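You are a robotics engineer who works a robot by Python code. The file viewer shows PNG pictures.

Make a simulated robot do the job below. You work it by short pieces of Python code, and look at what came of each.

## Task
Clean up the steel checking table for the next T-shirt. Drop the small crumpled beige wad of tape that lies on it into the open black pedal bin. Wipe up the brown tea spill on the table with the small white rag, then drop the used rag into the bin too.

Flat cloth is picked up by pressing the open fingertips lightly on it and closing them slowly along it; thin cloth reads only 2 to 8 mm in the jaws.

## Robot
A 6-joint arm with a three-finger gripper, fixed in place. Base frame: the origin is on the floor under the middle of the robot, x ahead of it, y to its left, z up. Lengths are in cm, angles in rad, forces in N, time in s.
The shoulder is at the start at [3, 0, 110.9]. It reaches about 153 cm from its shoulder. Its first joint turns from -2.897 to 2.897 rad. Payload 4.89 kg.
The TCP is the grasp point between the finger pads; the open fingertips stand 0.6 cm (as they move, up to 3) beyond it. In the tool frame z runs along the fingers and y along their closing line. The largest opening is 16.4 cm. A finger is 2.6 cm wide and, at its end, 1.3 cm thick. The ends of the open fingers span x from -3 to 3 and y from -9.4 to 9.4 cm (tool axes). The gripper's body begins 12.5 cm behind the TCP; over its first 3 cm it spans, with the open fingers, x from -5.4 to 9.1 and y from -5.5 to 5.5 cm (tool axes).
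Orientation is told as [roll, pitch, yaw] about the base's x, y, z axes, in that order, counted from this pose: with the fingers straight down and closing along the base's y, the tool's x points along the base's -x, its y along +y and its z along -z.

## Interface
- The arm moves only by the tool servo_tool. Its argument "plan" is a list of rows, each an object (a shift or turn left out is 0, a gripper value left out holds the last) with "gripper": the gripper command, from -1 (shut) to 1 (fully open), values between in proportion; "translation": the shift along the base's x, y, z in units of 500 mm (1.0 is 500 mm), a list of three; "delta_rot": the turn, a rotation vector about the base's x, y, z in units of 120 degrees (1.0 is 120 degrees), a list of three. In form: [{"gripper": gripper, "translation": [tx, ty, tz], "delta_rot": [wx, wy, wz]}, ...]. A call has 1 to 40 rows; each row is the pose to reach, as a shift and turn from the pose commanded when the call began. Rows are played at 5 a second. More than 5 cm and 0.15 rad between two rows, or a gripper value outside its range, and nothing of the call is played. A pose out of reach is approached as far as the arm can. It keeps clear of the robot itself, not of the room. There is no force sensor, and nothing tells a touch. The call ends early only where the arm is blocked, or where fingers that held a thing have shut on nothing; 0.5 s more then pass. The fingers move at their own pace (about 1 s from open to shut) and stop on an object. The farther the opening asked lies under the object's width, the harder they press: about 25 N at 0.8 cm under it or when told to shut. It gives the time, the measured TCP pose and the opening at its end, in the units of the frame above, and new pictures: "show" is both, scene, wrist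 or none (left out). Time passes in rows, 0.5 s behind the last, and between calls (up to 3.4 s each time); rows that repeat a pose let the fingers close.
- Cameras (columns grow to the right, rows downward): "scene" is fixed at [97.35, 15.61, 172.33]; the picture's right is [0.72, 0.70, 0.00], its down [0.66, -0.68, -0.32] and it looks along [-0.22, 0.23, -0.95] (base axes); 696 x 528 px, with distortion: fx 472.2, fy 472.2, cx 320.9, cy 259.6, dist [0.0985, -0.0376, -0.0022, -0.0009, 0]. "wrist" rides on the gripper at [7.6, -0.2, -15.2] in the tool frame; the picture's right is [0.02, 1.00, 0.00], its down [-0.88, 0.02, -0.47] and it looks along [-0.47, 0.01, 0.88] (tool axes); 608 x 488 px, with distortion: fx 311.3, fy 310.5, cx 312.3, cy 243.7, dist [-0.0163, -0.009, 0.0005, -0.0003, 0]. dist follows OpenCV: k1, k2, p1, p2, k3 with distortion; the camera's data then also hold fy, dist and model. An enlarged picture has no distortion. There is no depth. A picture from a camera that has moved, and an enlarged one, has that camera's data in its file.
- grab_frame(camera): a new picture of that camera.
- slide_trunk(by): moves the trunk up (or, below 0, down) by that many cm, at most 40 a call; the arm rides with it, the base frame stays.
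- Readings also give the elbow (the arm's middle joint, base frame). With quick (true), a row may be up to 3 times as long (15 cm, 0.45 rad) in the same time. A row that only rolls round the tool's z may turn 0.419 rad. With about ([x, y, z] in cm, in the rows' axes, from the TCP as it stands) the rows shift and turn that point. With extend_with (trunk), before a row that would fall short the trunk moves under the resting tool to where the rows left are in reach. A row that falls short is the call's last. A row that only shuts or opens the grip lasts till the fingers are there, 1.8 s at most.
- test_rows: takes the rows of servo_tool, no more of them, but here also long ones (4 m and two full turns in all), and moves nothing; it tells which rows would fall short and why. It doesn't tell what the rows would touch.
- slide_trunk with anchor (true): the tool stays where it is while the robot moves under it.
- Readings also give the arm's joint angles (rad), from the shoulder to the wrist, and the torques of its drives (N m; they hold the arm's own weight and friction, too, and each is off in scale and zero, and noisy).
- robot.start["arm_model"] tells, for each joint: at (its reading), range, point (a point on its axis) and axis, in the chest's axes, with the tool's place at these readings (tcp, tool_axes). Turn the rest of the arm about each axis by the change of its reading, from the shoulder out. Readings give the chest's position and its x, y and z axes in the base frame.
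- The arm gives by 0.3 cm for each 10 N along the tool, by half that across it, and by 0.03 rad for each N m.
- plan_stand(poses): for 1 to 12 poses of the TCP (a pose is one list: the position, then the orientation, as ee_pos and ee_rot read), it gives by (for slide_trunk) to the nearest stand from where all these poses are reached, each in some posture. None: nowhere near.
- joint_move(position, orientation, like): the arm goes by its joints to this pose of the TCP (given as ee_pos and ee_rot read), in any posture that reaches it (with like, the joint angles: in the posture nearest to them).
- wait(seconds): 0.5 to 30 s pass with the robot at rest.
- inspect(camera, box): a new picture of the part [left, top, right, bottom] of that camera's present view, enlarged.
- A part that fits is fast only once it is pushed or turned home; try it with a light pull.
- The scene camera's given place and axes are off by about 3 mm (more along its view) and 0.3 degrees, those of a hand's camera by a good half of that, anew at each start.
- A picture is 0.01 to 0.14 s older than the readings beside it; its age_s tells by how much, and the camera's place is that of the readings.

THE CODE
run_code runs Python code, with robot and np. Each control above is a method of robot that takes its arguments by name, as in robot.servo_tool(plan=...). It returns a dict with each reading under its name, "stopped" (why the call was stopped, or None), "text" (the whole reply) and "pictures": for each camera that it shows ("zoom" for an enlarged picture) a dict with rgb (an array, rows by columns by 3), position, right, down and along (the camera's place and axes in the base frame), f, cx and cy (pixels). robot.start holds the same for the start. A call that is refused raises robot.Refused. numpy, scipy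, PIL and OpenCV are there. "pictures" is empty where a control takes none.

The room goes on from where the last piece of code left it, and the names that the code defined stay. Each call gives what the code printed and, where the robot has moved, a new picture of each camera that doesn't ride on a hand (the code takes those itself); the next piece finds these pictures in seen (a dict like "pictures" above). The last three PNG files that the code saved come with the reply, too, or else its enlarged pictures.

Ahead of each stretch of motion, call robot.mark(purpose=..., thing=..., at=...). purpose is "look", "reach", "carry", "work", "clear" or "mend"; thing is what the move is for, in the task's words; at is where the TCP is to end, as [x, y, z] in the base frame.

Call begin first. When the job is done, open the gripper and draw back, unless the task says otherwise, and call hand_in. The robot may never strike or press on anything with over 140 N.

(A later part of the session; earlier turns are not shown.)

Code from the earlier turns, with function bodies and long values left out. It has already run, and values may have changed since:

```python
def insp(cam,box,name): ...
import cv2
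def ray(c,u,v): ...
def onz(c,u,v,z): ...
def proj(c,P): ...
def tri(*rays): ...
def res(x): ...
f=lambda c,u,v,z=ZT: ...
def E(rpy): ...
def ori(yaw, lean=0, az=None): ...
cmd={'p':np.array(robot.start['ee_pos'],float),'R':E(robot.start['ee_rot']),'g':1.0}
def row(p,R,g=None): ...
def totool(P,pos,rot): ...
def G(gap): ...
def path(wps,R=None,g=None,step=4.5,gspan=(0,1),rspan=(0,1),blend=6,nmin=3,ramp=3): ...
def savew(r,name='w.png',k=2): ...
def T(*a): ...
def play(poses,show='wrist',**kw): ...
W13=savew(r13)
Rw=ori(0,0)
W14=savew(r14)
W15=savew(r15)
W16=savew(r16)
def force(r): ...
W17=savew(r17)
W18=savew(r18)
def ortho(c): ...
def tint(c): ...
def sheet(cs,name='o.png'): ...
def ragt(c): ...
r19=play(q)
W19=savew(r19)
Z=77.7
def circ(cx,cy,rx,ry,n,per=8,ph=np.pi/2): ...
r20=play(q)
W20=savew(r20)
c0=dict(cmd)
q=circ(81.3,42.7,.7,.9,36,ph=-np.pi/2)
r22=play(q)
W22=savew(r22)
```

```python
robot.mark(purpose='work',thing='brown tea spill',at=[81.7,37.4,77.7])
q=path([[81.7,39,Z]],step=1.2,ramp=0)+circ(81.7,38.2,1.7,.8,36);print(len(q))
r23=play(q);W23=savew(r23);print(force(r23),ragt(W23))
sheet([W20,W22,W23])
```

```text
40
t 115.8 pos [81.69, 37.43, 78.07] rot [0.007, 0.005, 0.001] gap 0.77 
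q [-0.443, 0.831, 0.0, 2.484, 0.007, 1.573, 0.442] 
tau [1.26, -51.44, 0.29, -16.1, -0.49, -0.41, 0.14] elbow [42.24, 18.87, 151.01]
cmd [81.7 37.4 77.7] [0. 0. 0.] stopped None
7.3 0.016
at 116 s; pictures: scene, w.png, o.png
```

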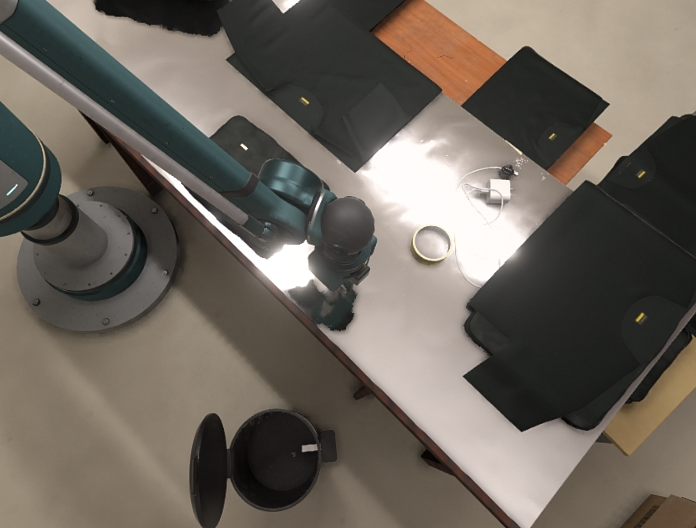

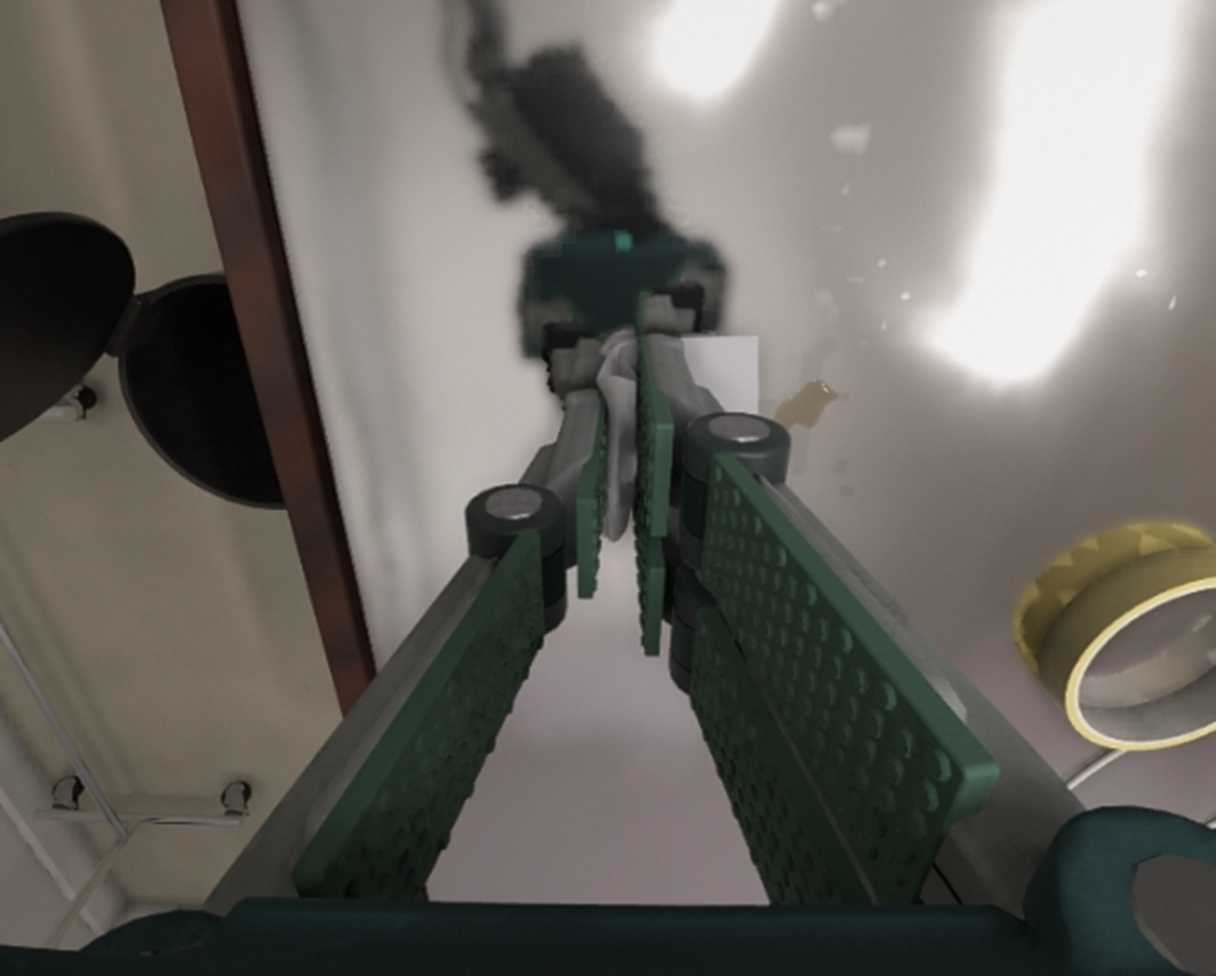

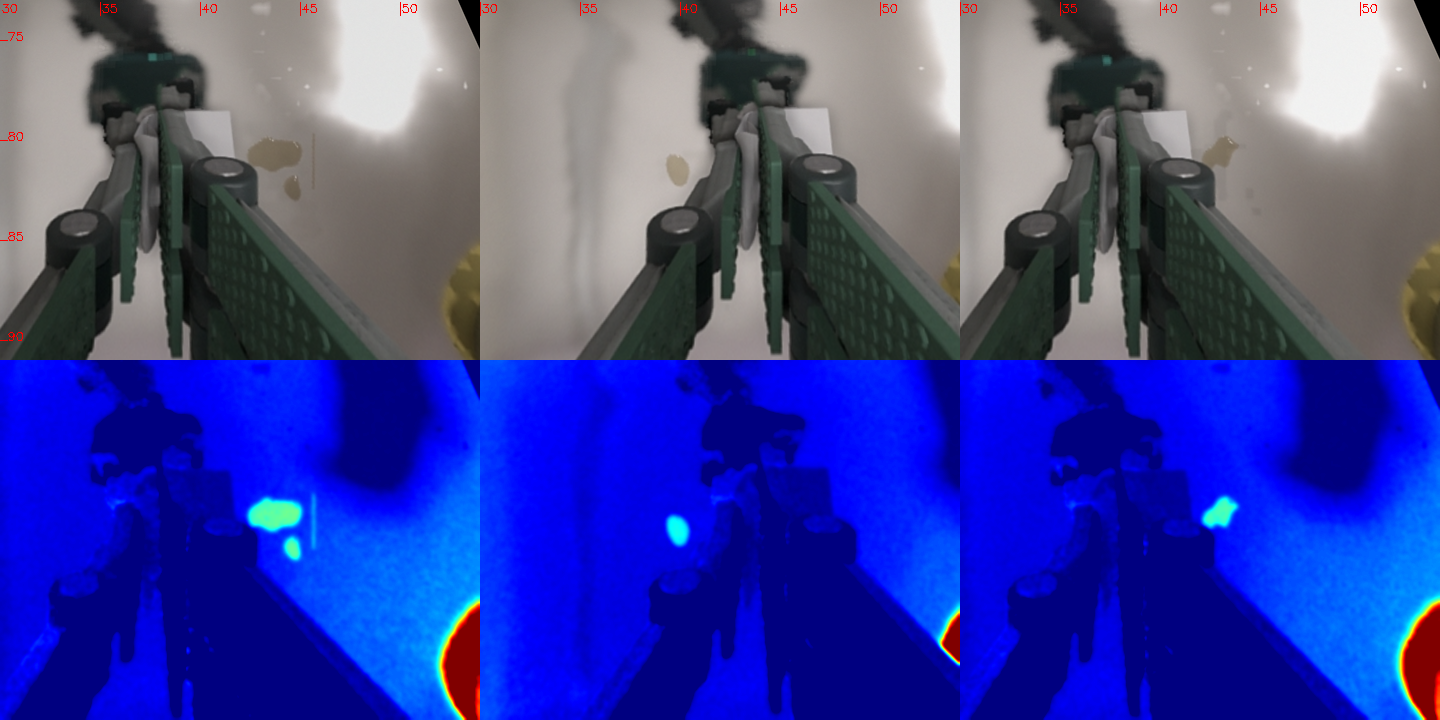

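```python
robot.mark(purpose='work',thing='brown tea spill',at=[81.2,47.5,77.7])
q=path([[81.0,40.2,Z]],step=1.2,ramp=0)+circ(81.0,40.9,1.6,.7,36,ph=-np.pi/2);print(len(q))
r24=play(q,show='none')
q=circ(81.0,40.9,1.6,.7,16)
c0=dict(cmd);cmd['p']=q[-1][0];q+=path([[81.2,47.5,Z]],step=1.0,ramp=1);cmd.update(c0);print(len(q))
r25=play(q);W25=savew(r25);print(force(r25),ragt(W25))
sheet([W22,W23,W25])
w25=insp('wrist',[130,130,310,280],'z1.png')
```

```text
39
t 124.0 pos [81.02, 41.56, 77.92] rot [0.003, -0.005, 0.0] gap 0.77 
q [-0.489, 0.841, 0.0, 2.47, -0.002, 1.566, 0.489] 
tau [-0.72, -53.32, 0.11, -15.41, 0.75, 0.83, -0.01] elbow [41.93, 20.97, 150.29]
cmd [81.  41.6 77.7] [0. 0. 0.] stopped None
23
t 128.8 pos [81.1, 47.48, 77.8] rot [-0.004, 0.001, 0.001] gap 0.71 
q [-0.546, 0.876, 0.0, 2.424, -0.002, 1.573, 0.546] 
tau [-1.03, -53.69, 0.58, -16.61, 0.96, -0.56, 0.04] elbow [41.78, 23.69, 148.91]
cmd [81.2 47.5 77.7] [0. 0. 0.] stopped None
8.8 0.017
at 129 s; pictures: scene, w.png, o.png, z1.png
```

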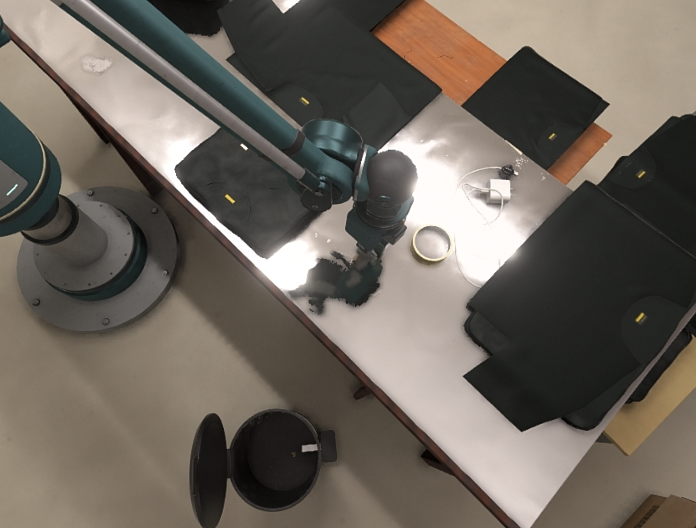

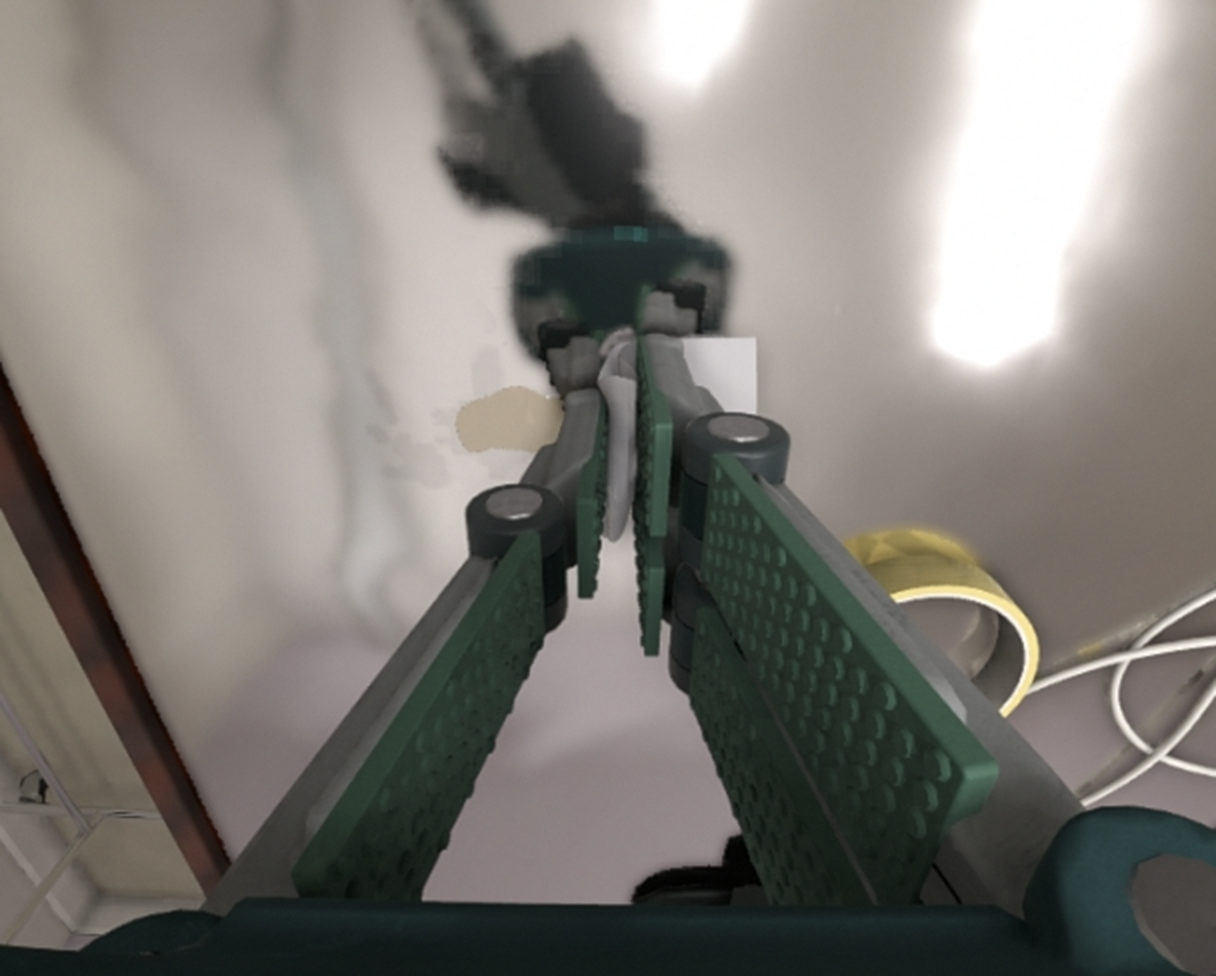

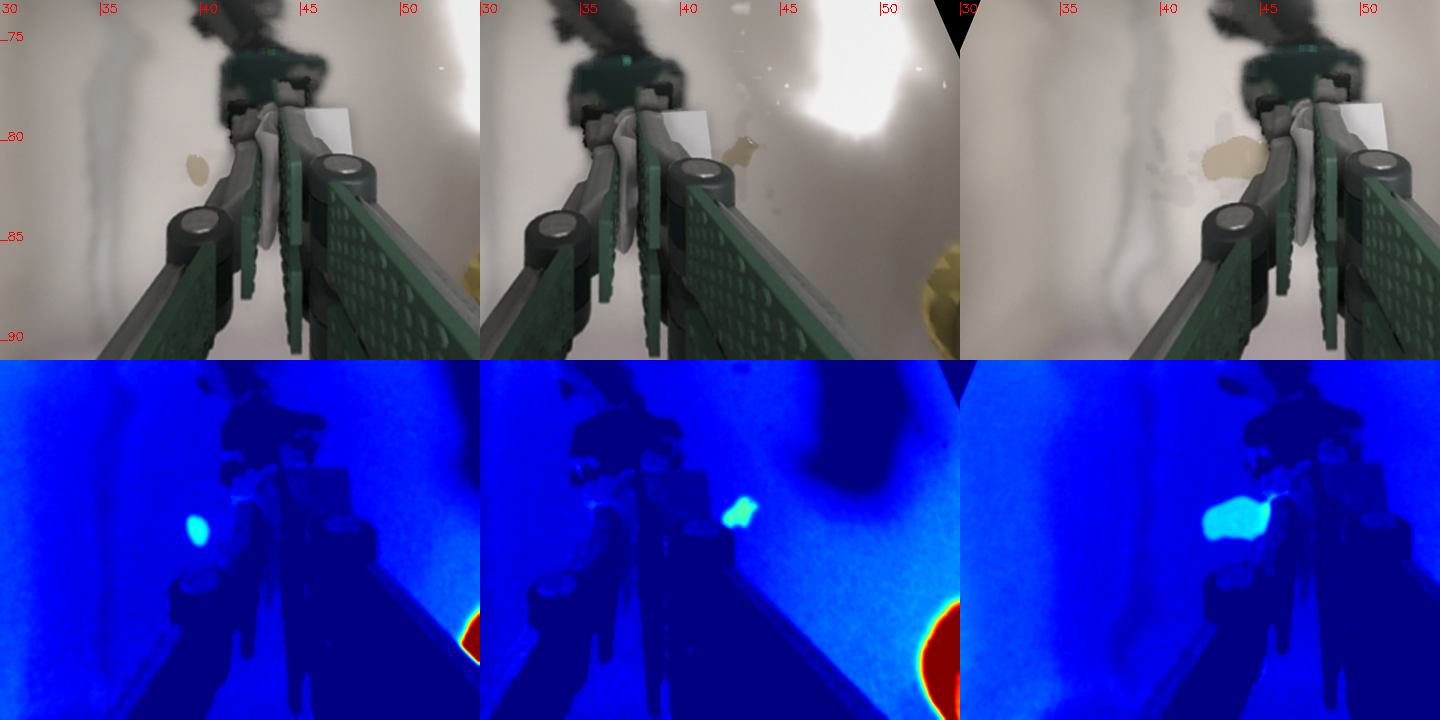

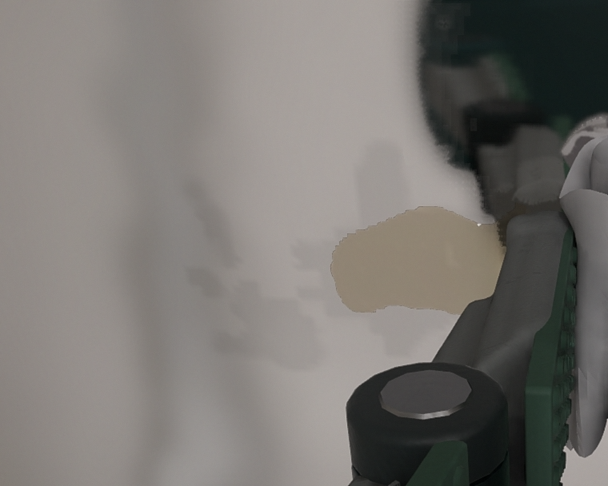

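```python
robot.wait(seconds=2)
r26=robot.grab_frame(camera='wrist');W26=r26['pictures']['wrist']
sheet([W23,W25,W26])
w26=insp('wrist',[130,130,310,280],'z1.png')
s26=insp('scene',[320,230,390,295],'z2.png')
for c,pt,bg in((W14,(81,41),(77,41)),(W19,(81,43.5),(77.5,42)),(W20,(80.7,43.7),(79,43.7)),(W22,(81.5,39.9),(79,39.5)),(W23,(80.7,43),(79,43)),(W25,(81,43.5),(78,42.5)),(W26,(81,43.5),(78,42.5))):
    t=cv2.GaussianBlur(tint(c),(0,0),2);g_=lambda x,y:t[int((x-73)/.05),int((y-30)/.05)];print(round(g_(*pt)-g_(*bg),3))
```

```text
0.333
0.144
0.192
0.173
0.184
0.144
0.142
at 131 s; pictures: scene, o.png, z1.png, z2.png
```

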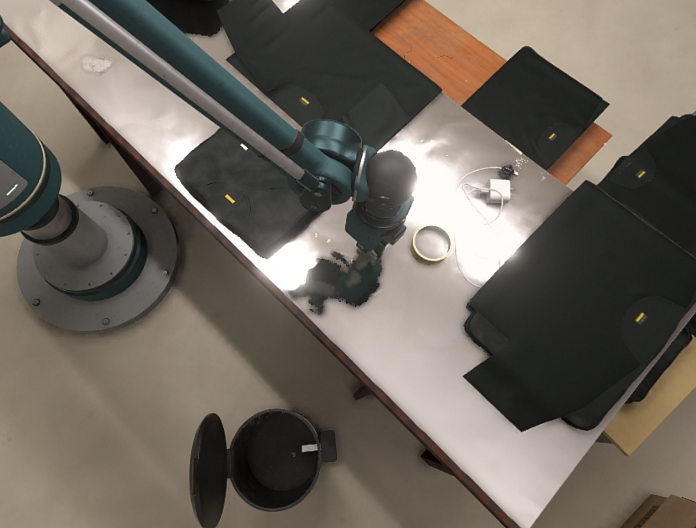

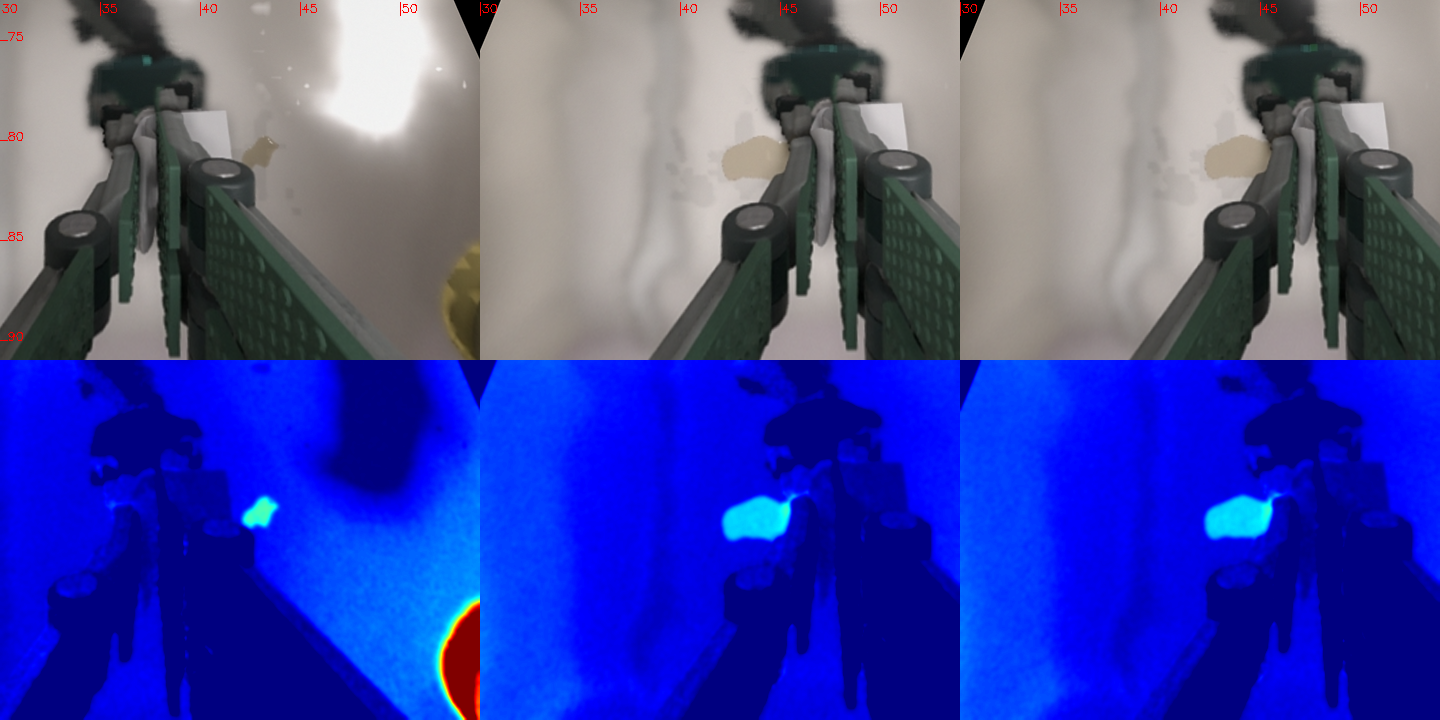

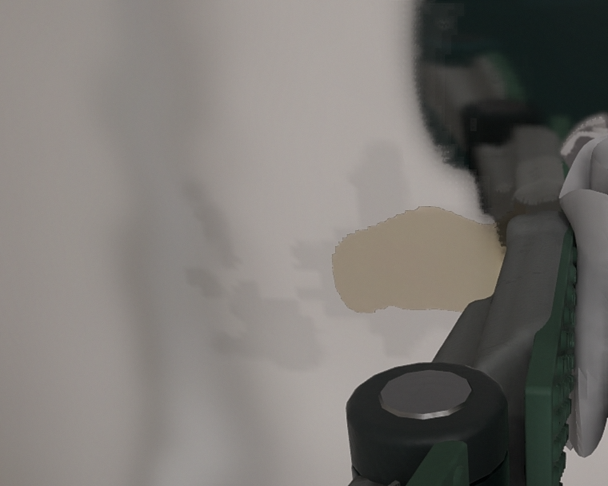

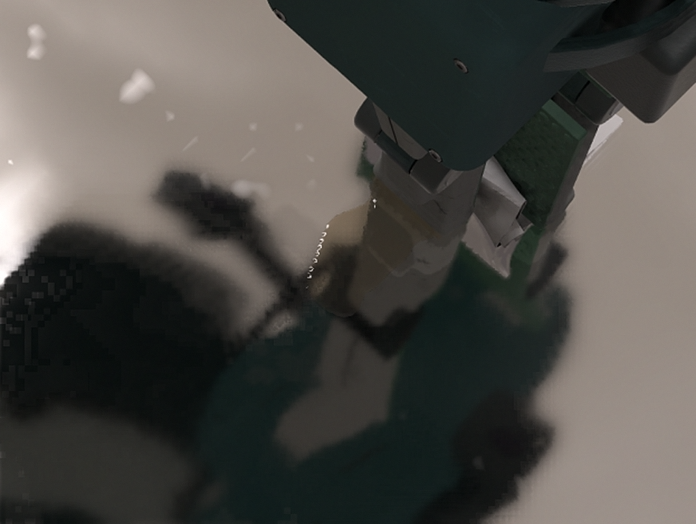

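```python
robot.mark(purpose='work',thing='brown tea spill',at=[82.4,36.5,77.85])
Z=77.85
ys_=list(np.linspace(45.0,40.0,31))+[39.6,39.0,38.3,37.6,37,36.5]
q=[([81.8,46.9,77.8],Rw,-1),([82.3,46.1,Z],Rw,-1),([82.4,45.4,Z],Rw,-1)]+[([82.4,y,Z],Rw,-1) for y in ys_];print(len(q))
r27=play(q);W27=savew(r27);print(force(r27),ragt(W27))
sheet([W15,W25,W27])
w27=insp('wrist',[330,130,510,280],'z1.png')
```

```text
40
t 139.1 pos [82.35, 36.68, 78.05] rot [0.007, 0.002, 0.001] gap 0.76 
q [-0.429, 0.833, 0.0, 2.48, 0.005, 1.569, 0.428] 
tau [0.94, -53.32, 0.1, -16.54, -0.53, 0.24, 0.13] elbow [42.53, 18.5, 151.0]
cmd [82.4  36.5  77.85] [0. 0. 0.] stopped None
6.2 0.017
at 139 s; pictures: scene, w.png, o.png, z1.png
```

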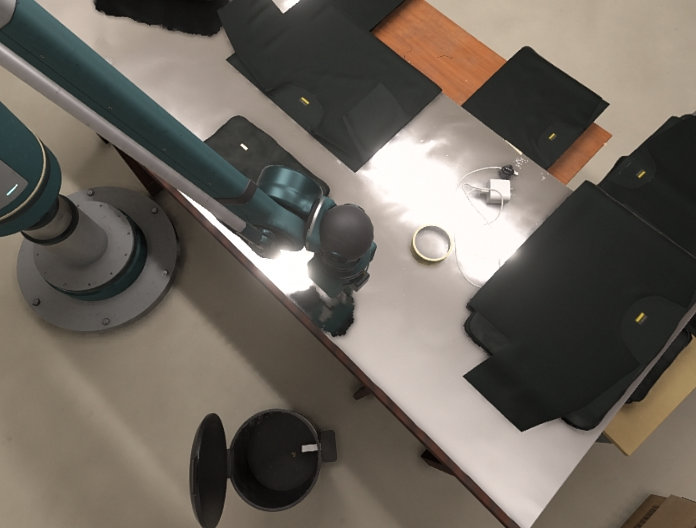

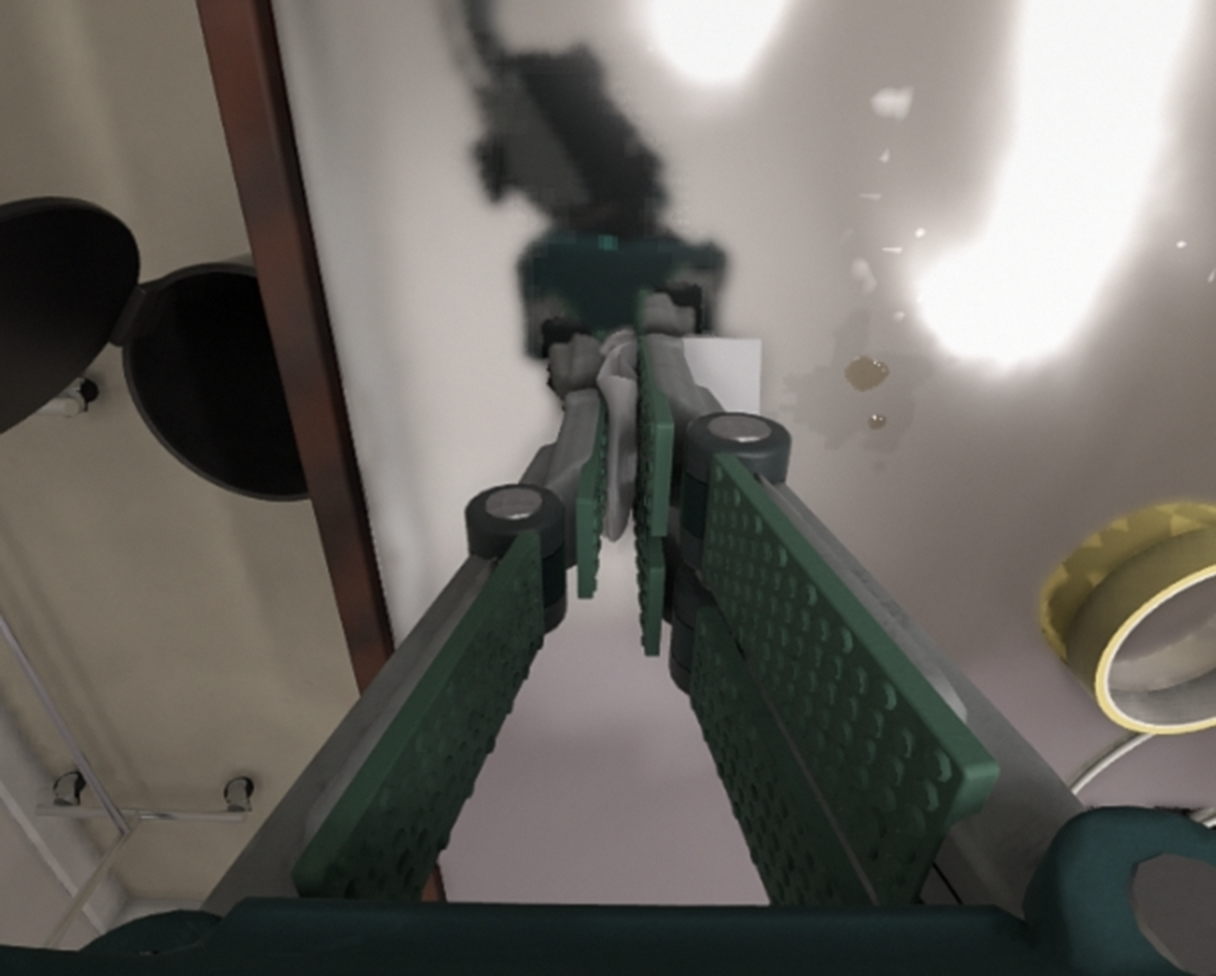

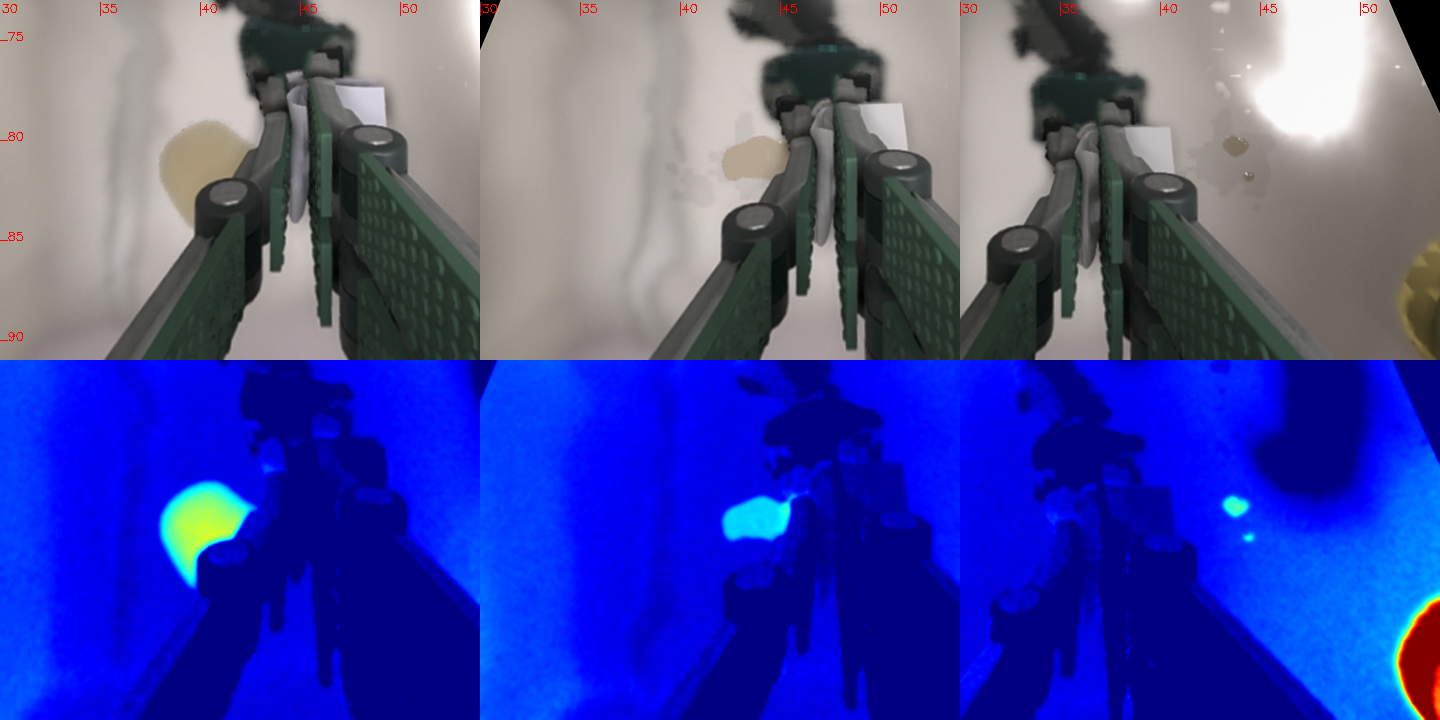

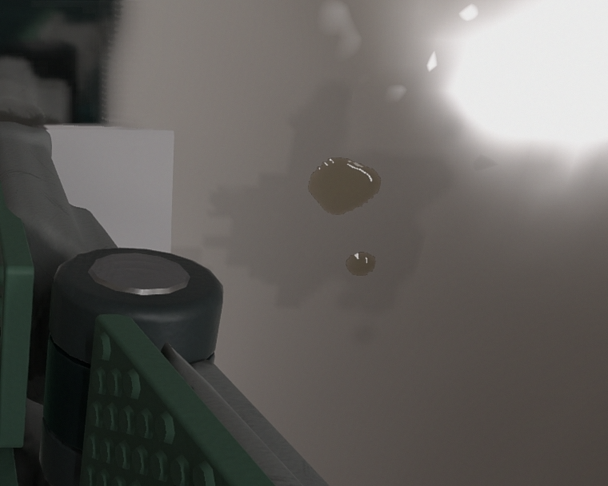

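```python
robot.mark(purpose='work',thing='brown tea spill',at=[81.7,35,77.85])
q=path([[81.7,43.0,Z]],step=1.1,ramp=1)
q+=[([81.7,y,Z],Rw,-1) for y in np.linspace(42.9,40.6,40-len(q))]
r28=play(q,show='none')
q=[([81.7,y,Z],Rw,-1) for y in list(np.linspace(40.4,37,14))+[36.5,35.8,35.2,35]]
r29=play(q);W29=savew(r29);print(force(r29),ragt(W29))
sheet([W25,W27,W29])
w29=insp('wrist',[340,130,520,280],'z1.png')
```

```text
t 147.4 pos [81.66, 40.69, 78.0] rot [0.004, -0.001, 0.002] gap 0.76 
q [-0.475, 0.845, 0.0, 2.464, 0.005, 1.569, 0.475] 
tau [1.68, -54.65, 0.14, -16.66, -0.48, 0.21, 0.17] elbow [42.56, 20.38, 150.37]
cmd [81.7  40.6  77.85] [0. 0. 0.] stopped None
t 151.2 pos [81.6, 35.17, 78.01] rot [0.005, 0.001, 0.002] gap 0.76 
q [-0.417, 0.817, 0.0, 2.499, 0.005, 1.567, 0.417] 
tau [0.65, -53.01, 0.43, -15.68, -0.4, 0.5, 0.12] elbow [42.98, 17.58, 151.75]
cmd [81.7  35.   77.85] [0. 0. 0.] stopped None
7.8 0.017
at 151 s; pictures: scene, w.png, o.png, z1.png
```

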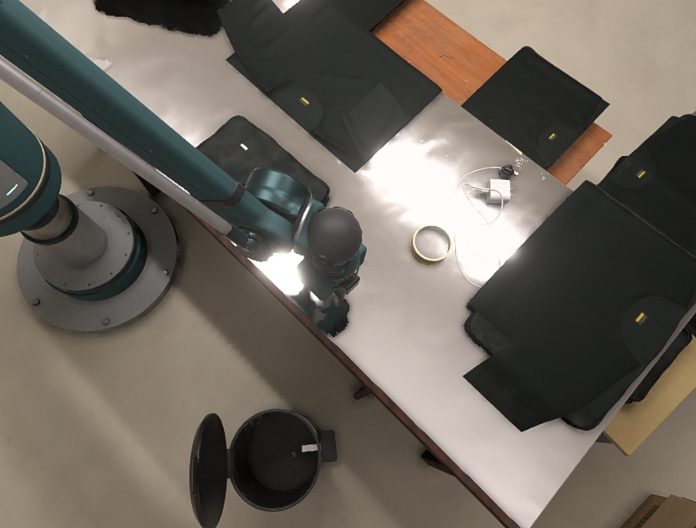

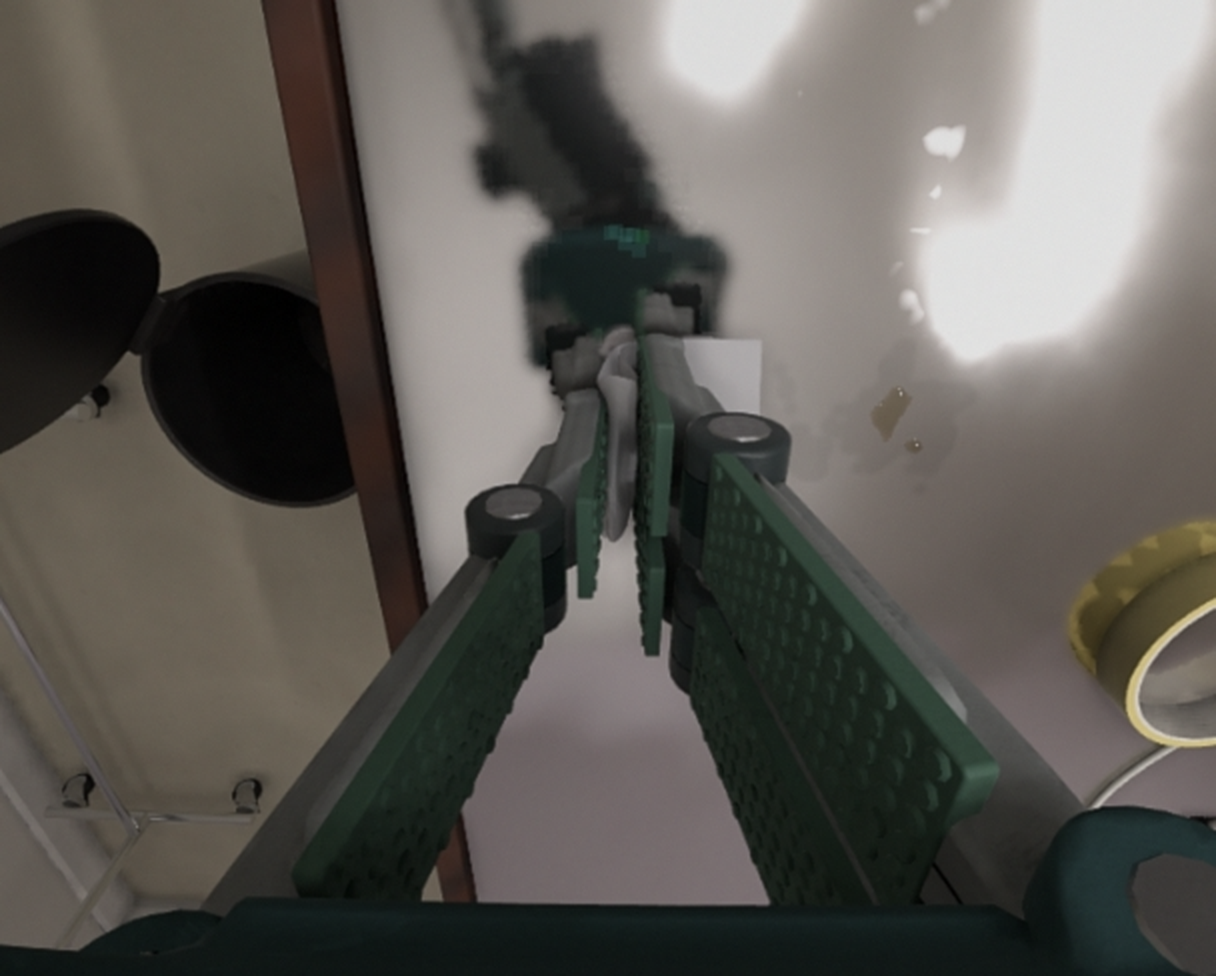

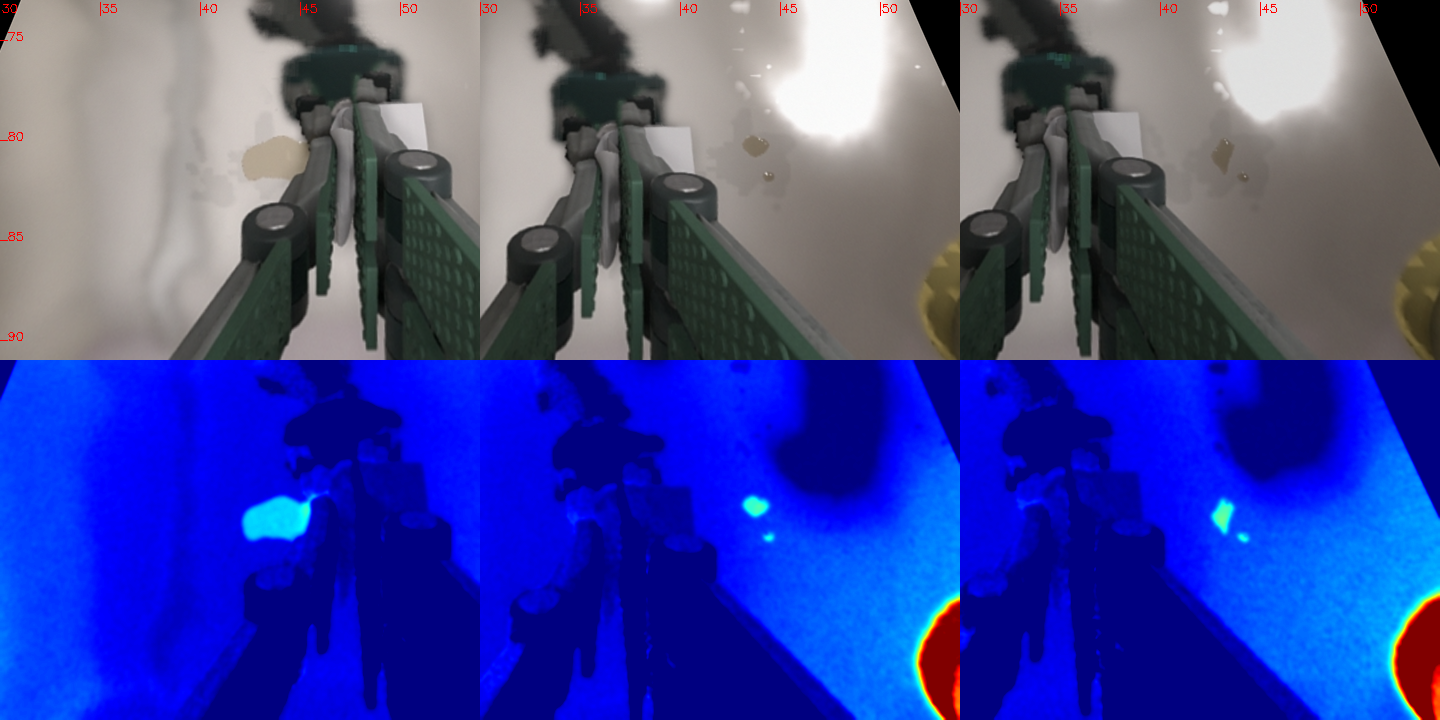

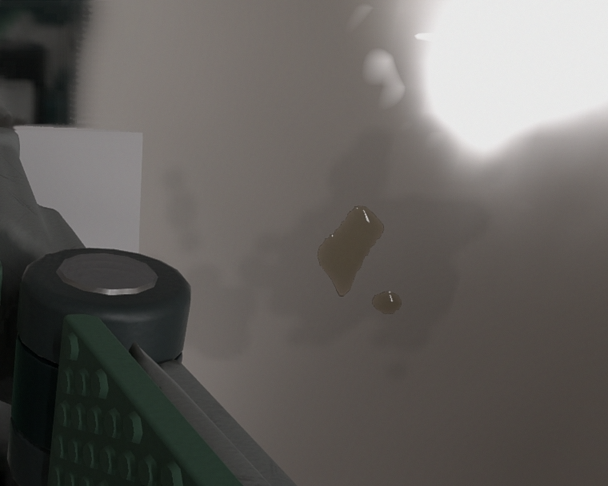

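```python
robot.mark(purpose='work',thing='brown tea spill',at=[81.2,46,77.9])
q=path([[81.2,35,82.8]],step=1.6,ramp=1)
r30=play(q);W30=savew(r30)
w30=insp('wrist',[270,110,470,270],'z1.png')
s30=insp('scene',[295,245,385,325],'z2.png')
```

```text
t 152.6 pos [81.22, 34.93, 82.77] rot [-0.001, 0.003, 0.0] gap 0.76 
q [-0.421, 0.75, 0.0, 2.44, 0.002, 1.573, 0.421] 
tau [-0.03, -53.73, -0.05, -19.09, 0.04, 0.09, 0.12] elbow [40.05, 16.31, 154.49]
cmd [81.2 35.  82.8] [0. 0. 0.] stopped None
at 153 s; pictures: scene, w.png, z1.png, z2.png
```

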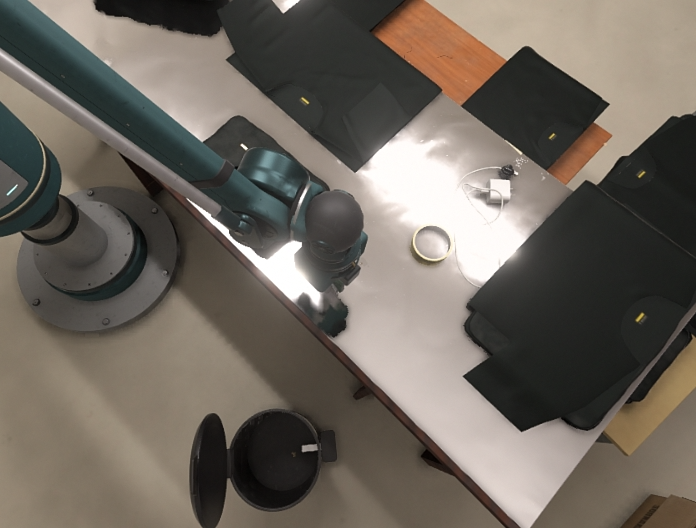

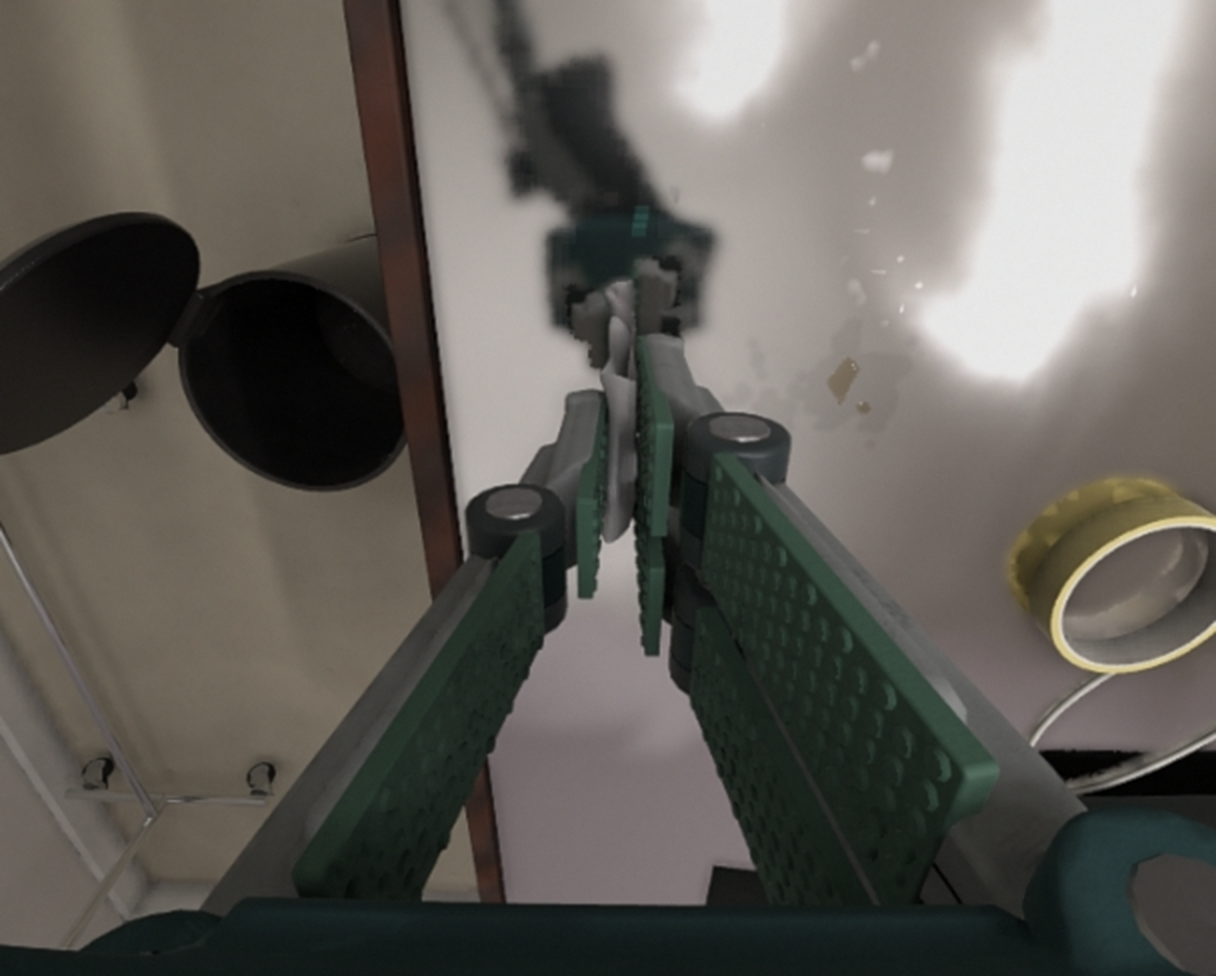

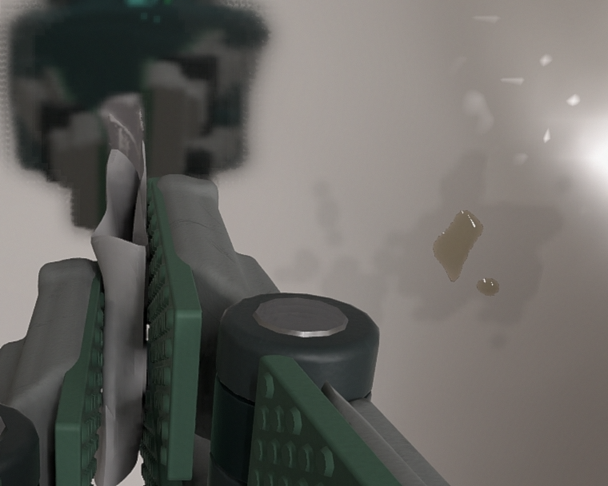

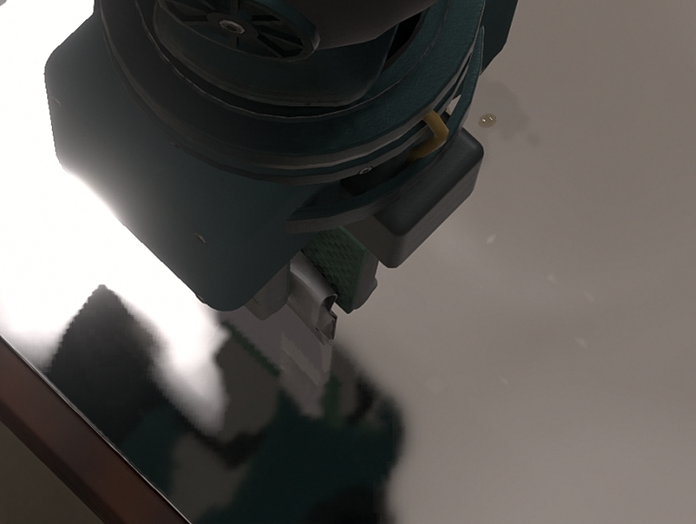

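```python
robot.mark(purpose='work',thing='brown tea spill',at=[81.2,50,77.88])
Z=77.88
q=[([81.2,y,z],Rw,-1) for y,z in((35.3,82.2),(36.1,81.4),(37.1,80.6),(38.1,79.7),(39,78.9),(39.7,78.3),(40.3,Z))]
q+=[([81.2,y,Z],Rw,-1) for y in np.linspace(40.7,50,24)]
r31=play(q);W31=savew(r31);print(force(r31))
sheet([W29,W30,W31])
w31=insp('wrist',[120,130,300,280],'z1.png')
```

```text
t 159.4 pos [81.01, 49.94, 78.07] rot [-0.002, 0.002, 0.0] gap 0.76 
q [-0.571, 0.89, 0.0, 2.403, -0.003, 1.574, 0.571] 
tau [-2.55, -54.42, 0.37, -17.51, 1.1, -0.41, 0.17] elbow [41.83, 24.88, 148.02]
cmd [81.2  50.   77.88] [0. 0. 0.] stopped None
7.2
at 159 s; pictures: scene, w.png, o.png, z1.png
```

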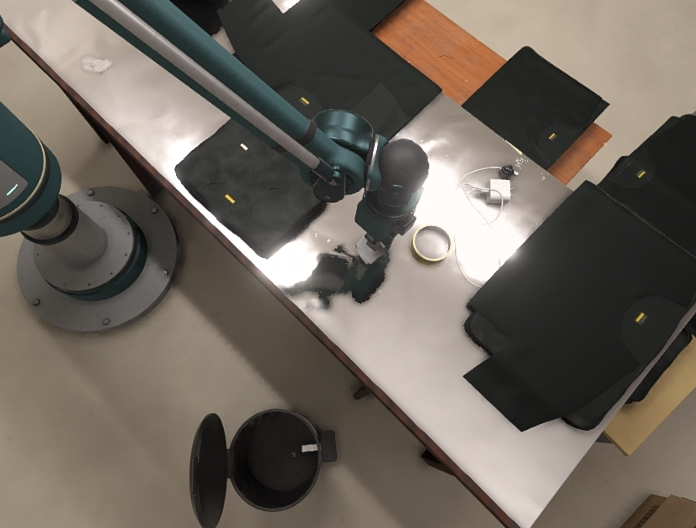

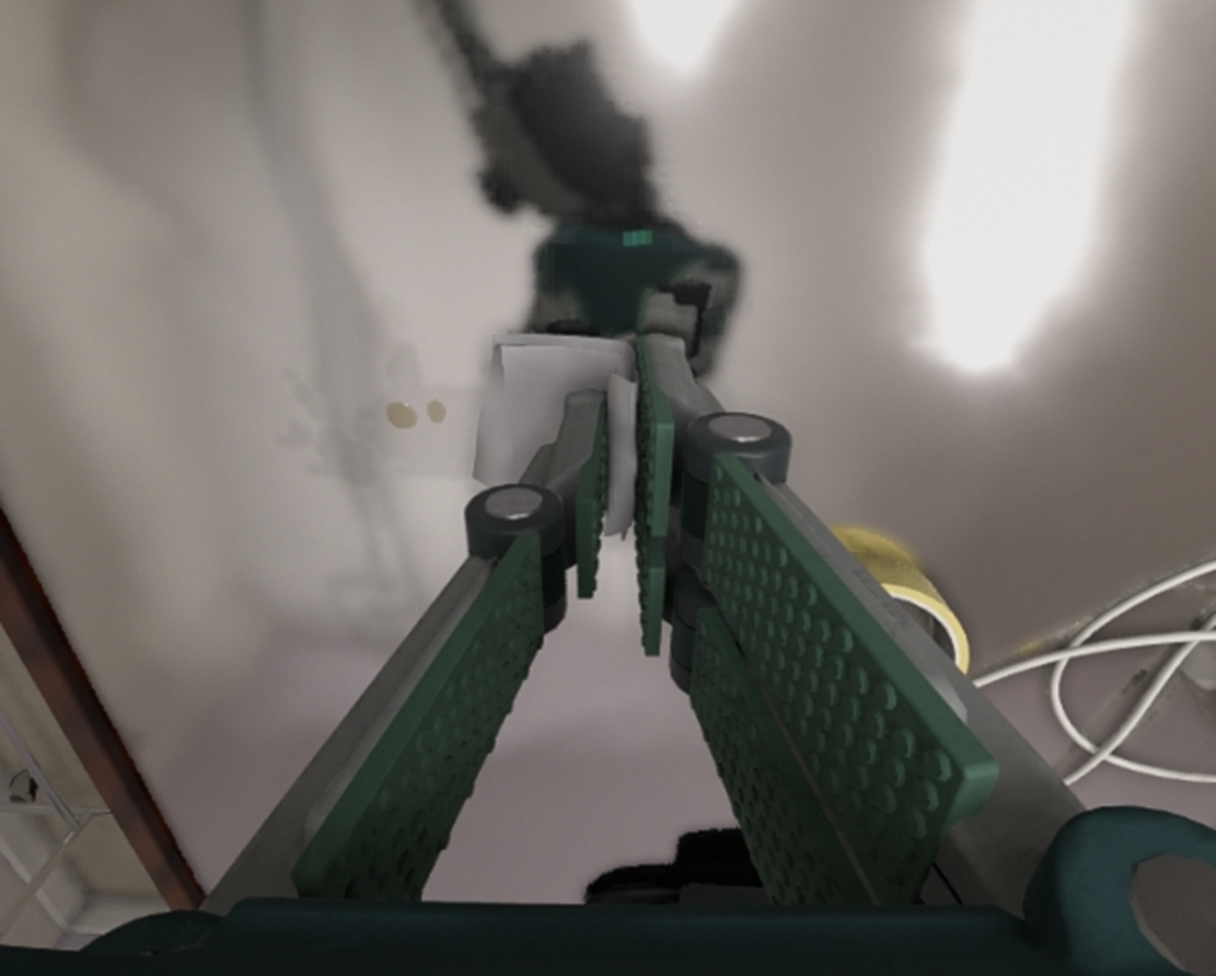

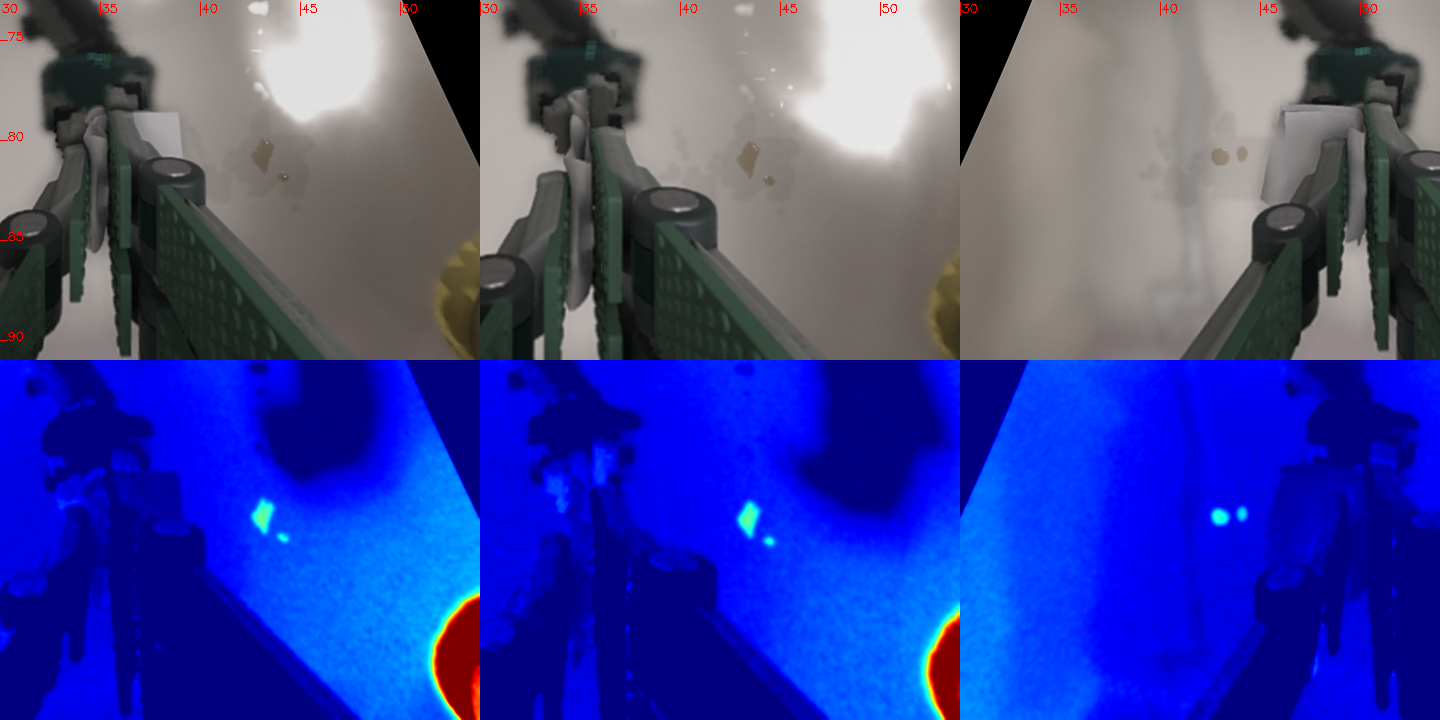

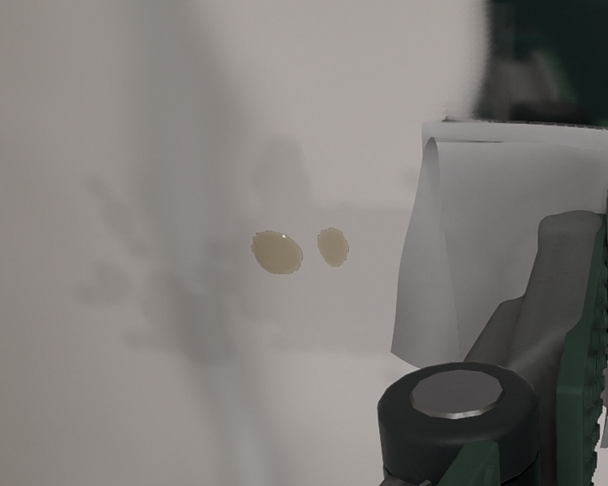

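```python
robot.mark(purpose='work',thing='brown tea spill',at=[81.2,39,77.88])
q=path([[81.2,45.8,Z]],step=1.0,ramp=1)+circ(81.2,45,1.0,.8,28)
c0=dict(cmd);cmd['p']=q[-1][0];q+=path([[81.2,39,Z]],step=.9,ramp=0);cmd.update(c0);print(len(q))
r32=play(q);W32=savew(r32);print(force(r32))
sheet([W30,W31,W32])
w32=insp('wrist',[320,130,500,280],'z1.png')
```

```text
40
t 167.9 pos [81.22, 38.97, 78.03] rot [0.003, 0.001, 0.001] gap 0.72 
q [-0.463, 0.833, 0.0, 2.48, 0.003, 1.571, 0.461] 
tau [1.03, -53.54, 0.37, -16.29, -0.33, 0.34, 0.11] elbow [42.04, 19.4, 150.98]
cmd [81.2  39.   77.88] [0. 0. 0.] stopped None
6.9
at 168 s; pictures: scene, w.png, o.png, z1.png
```

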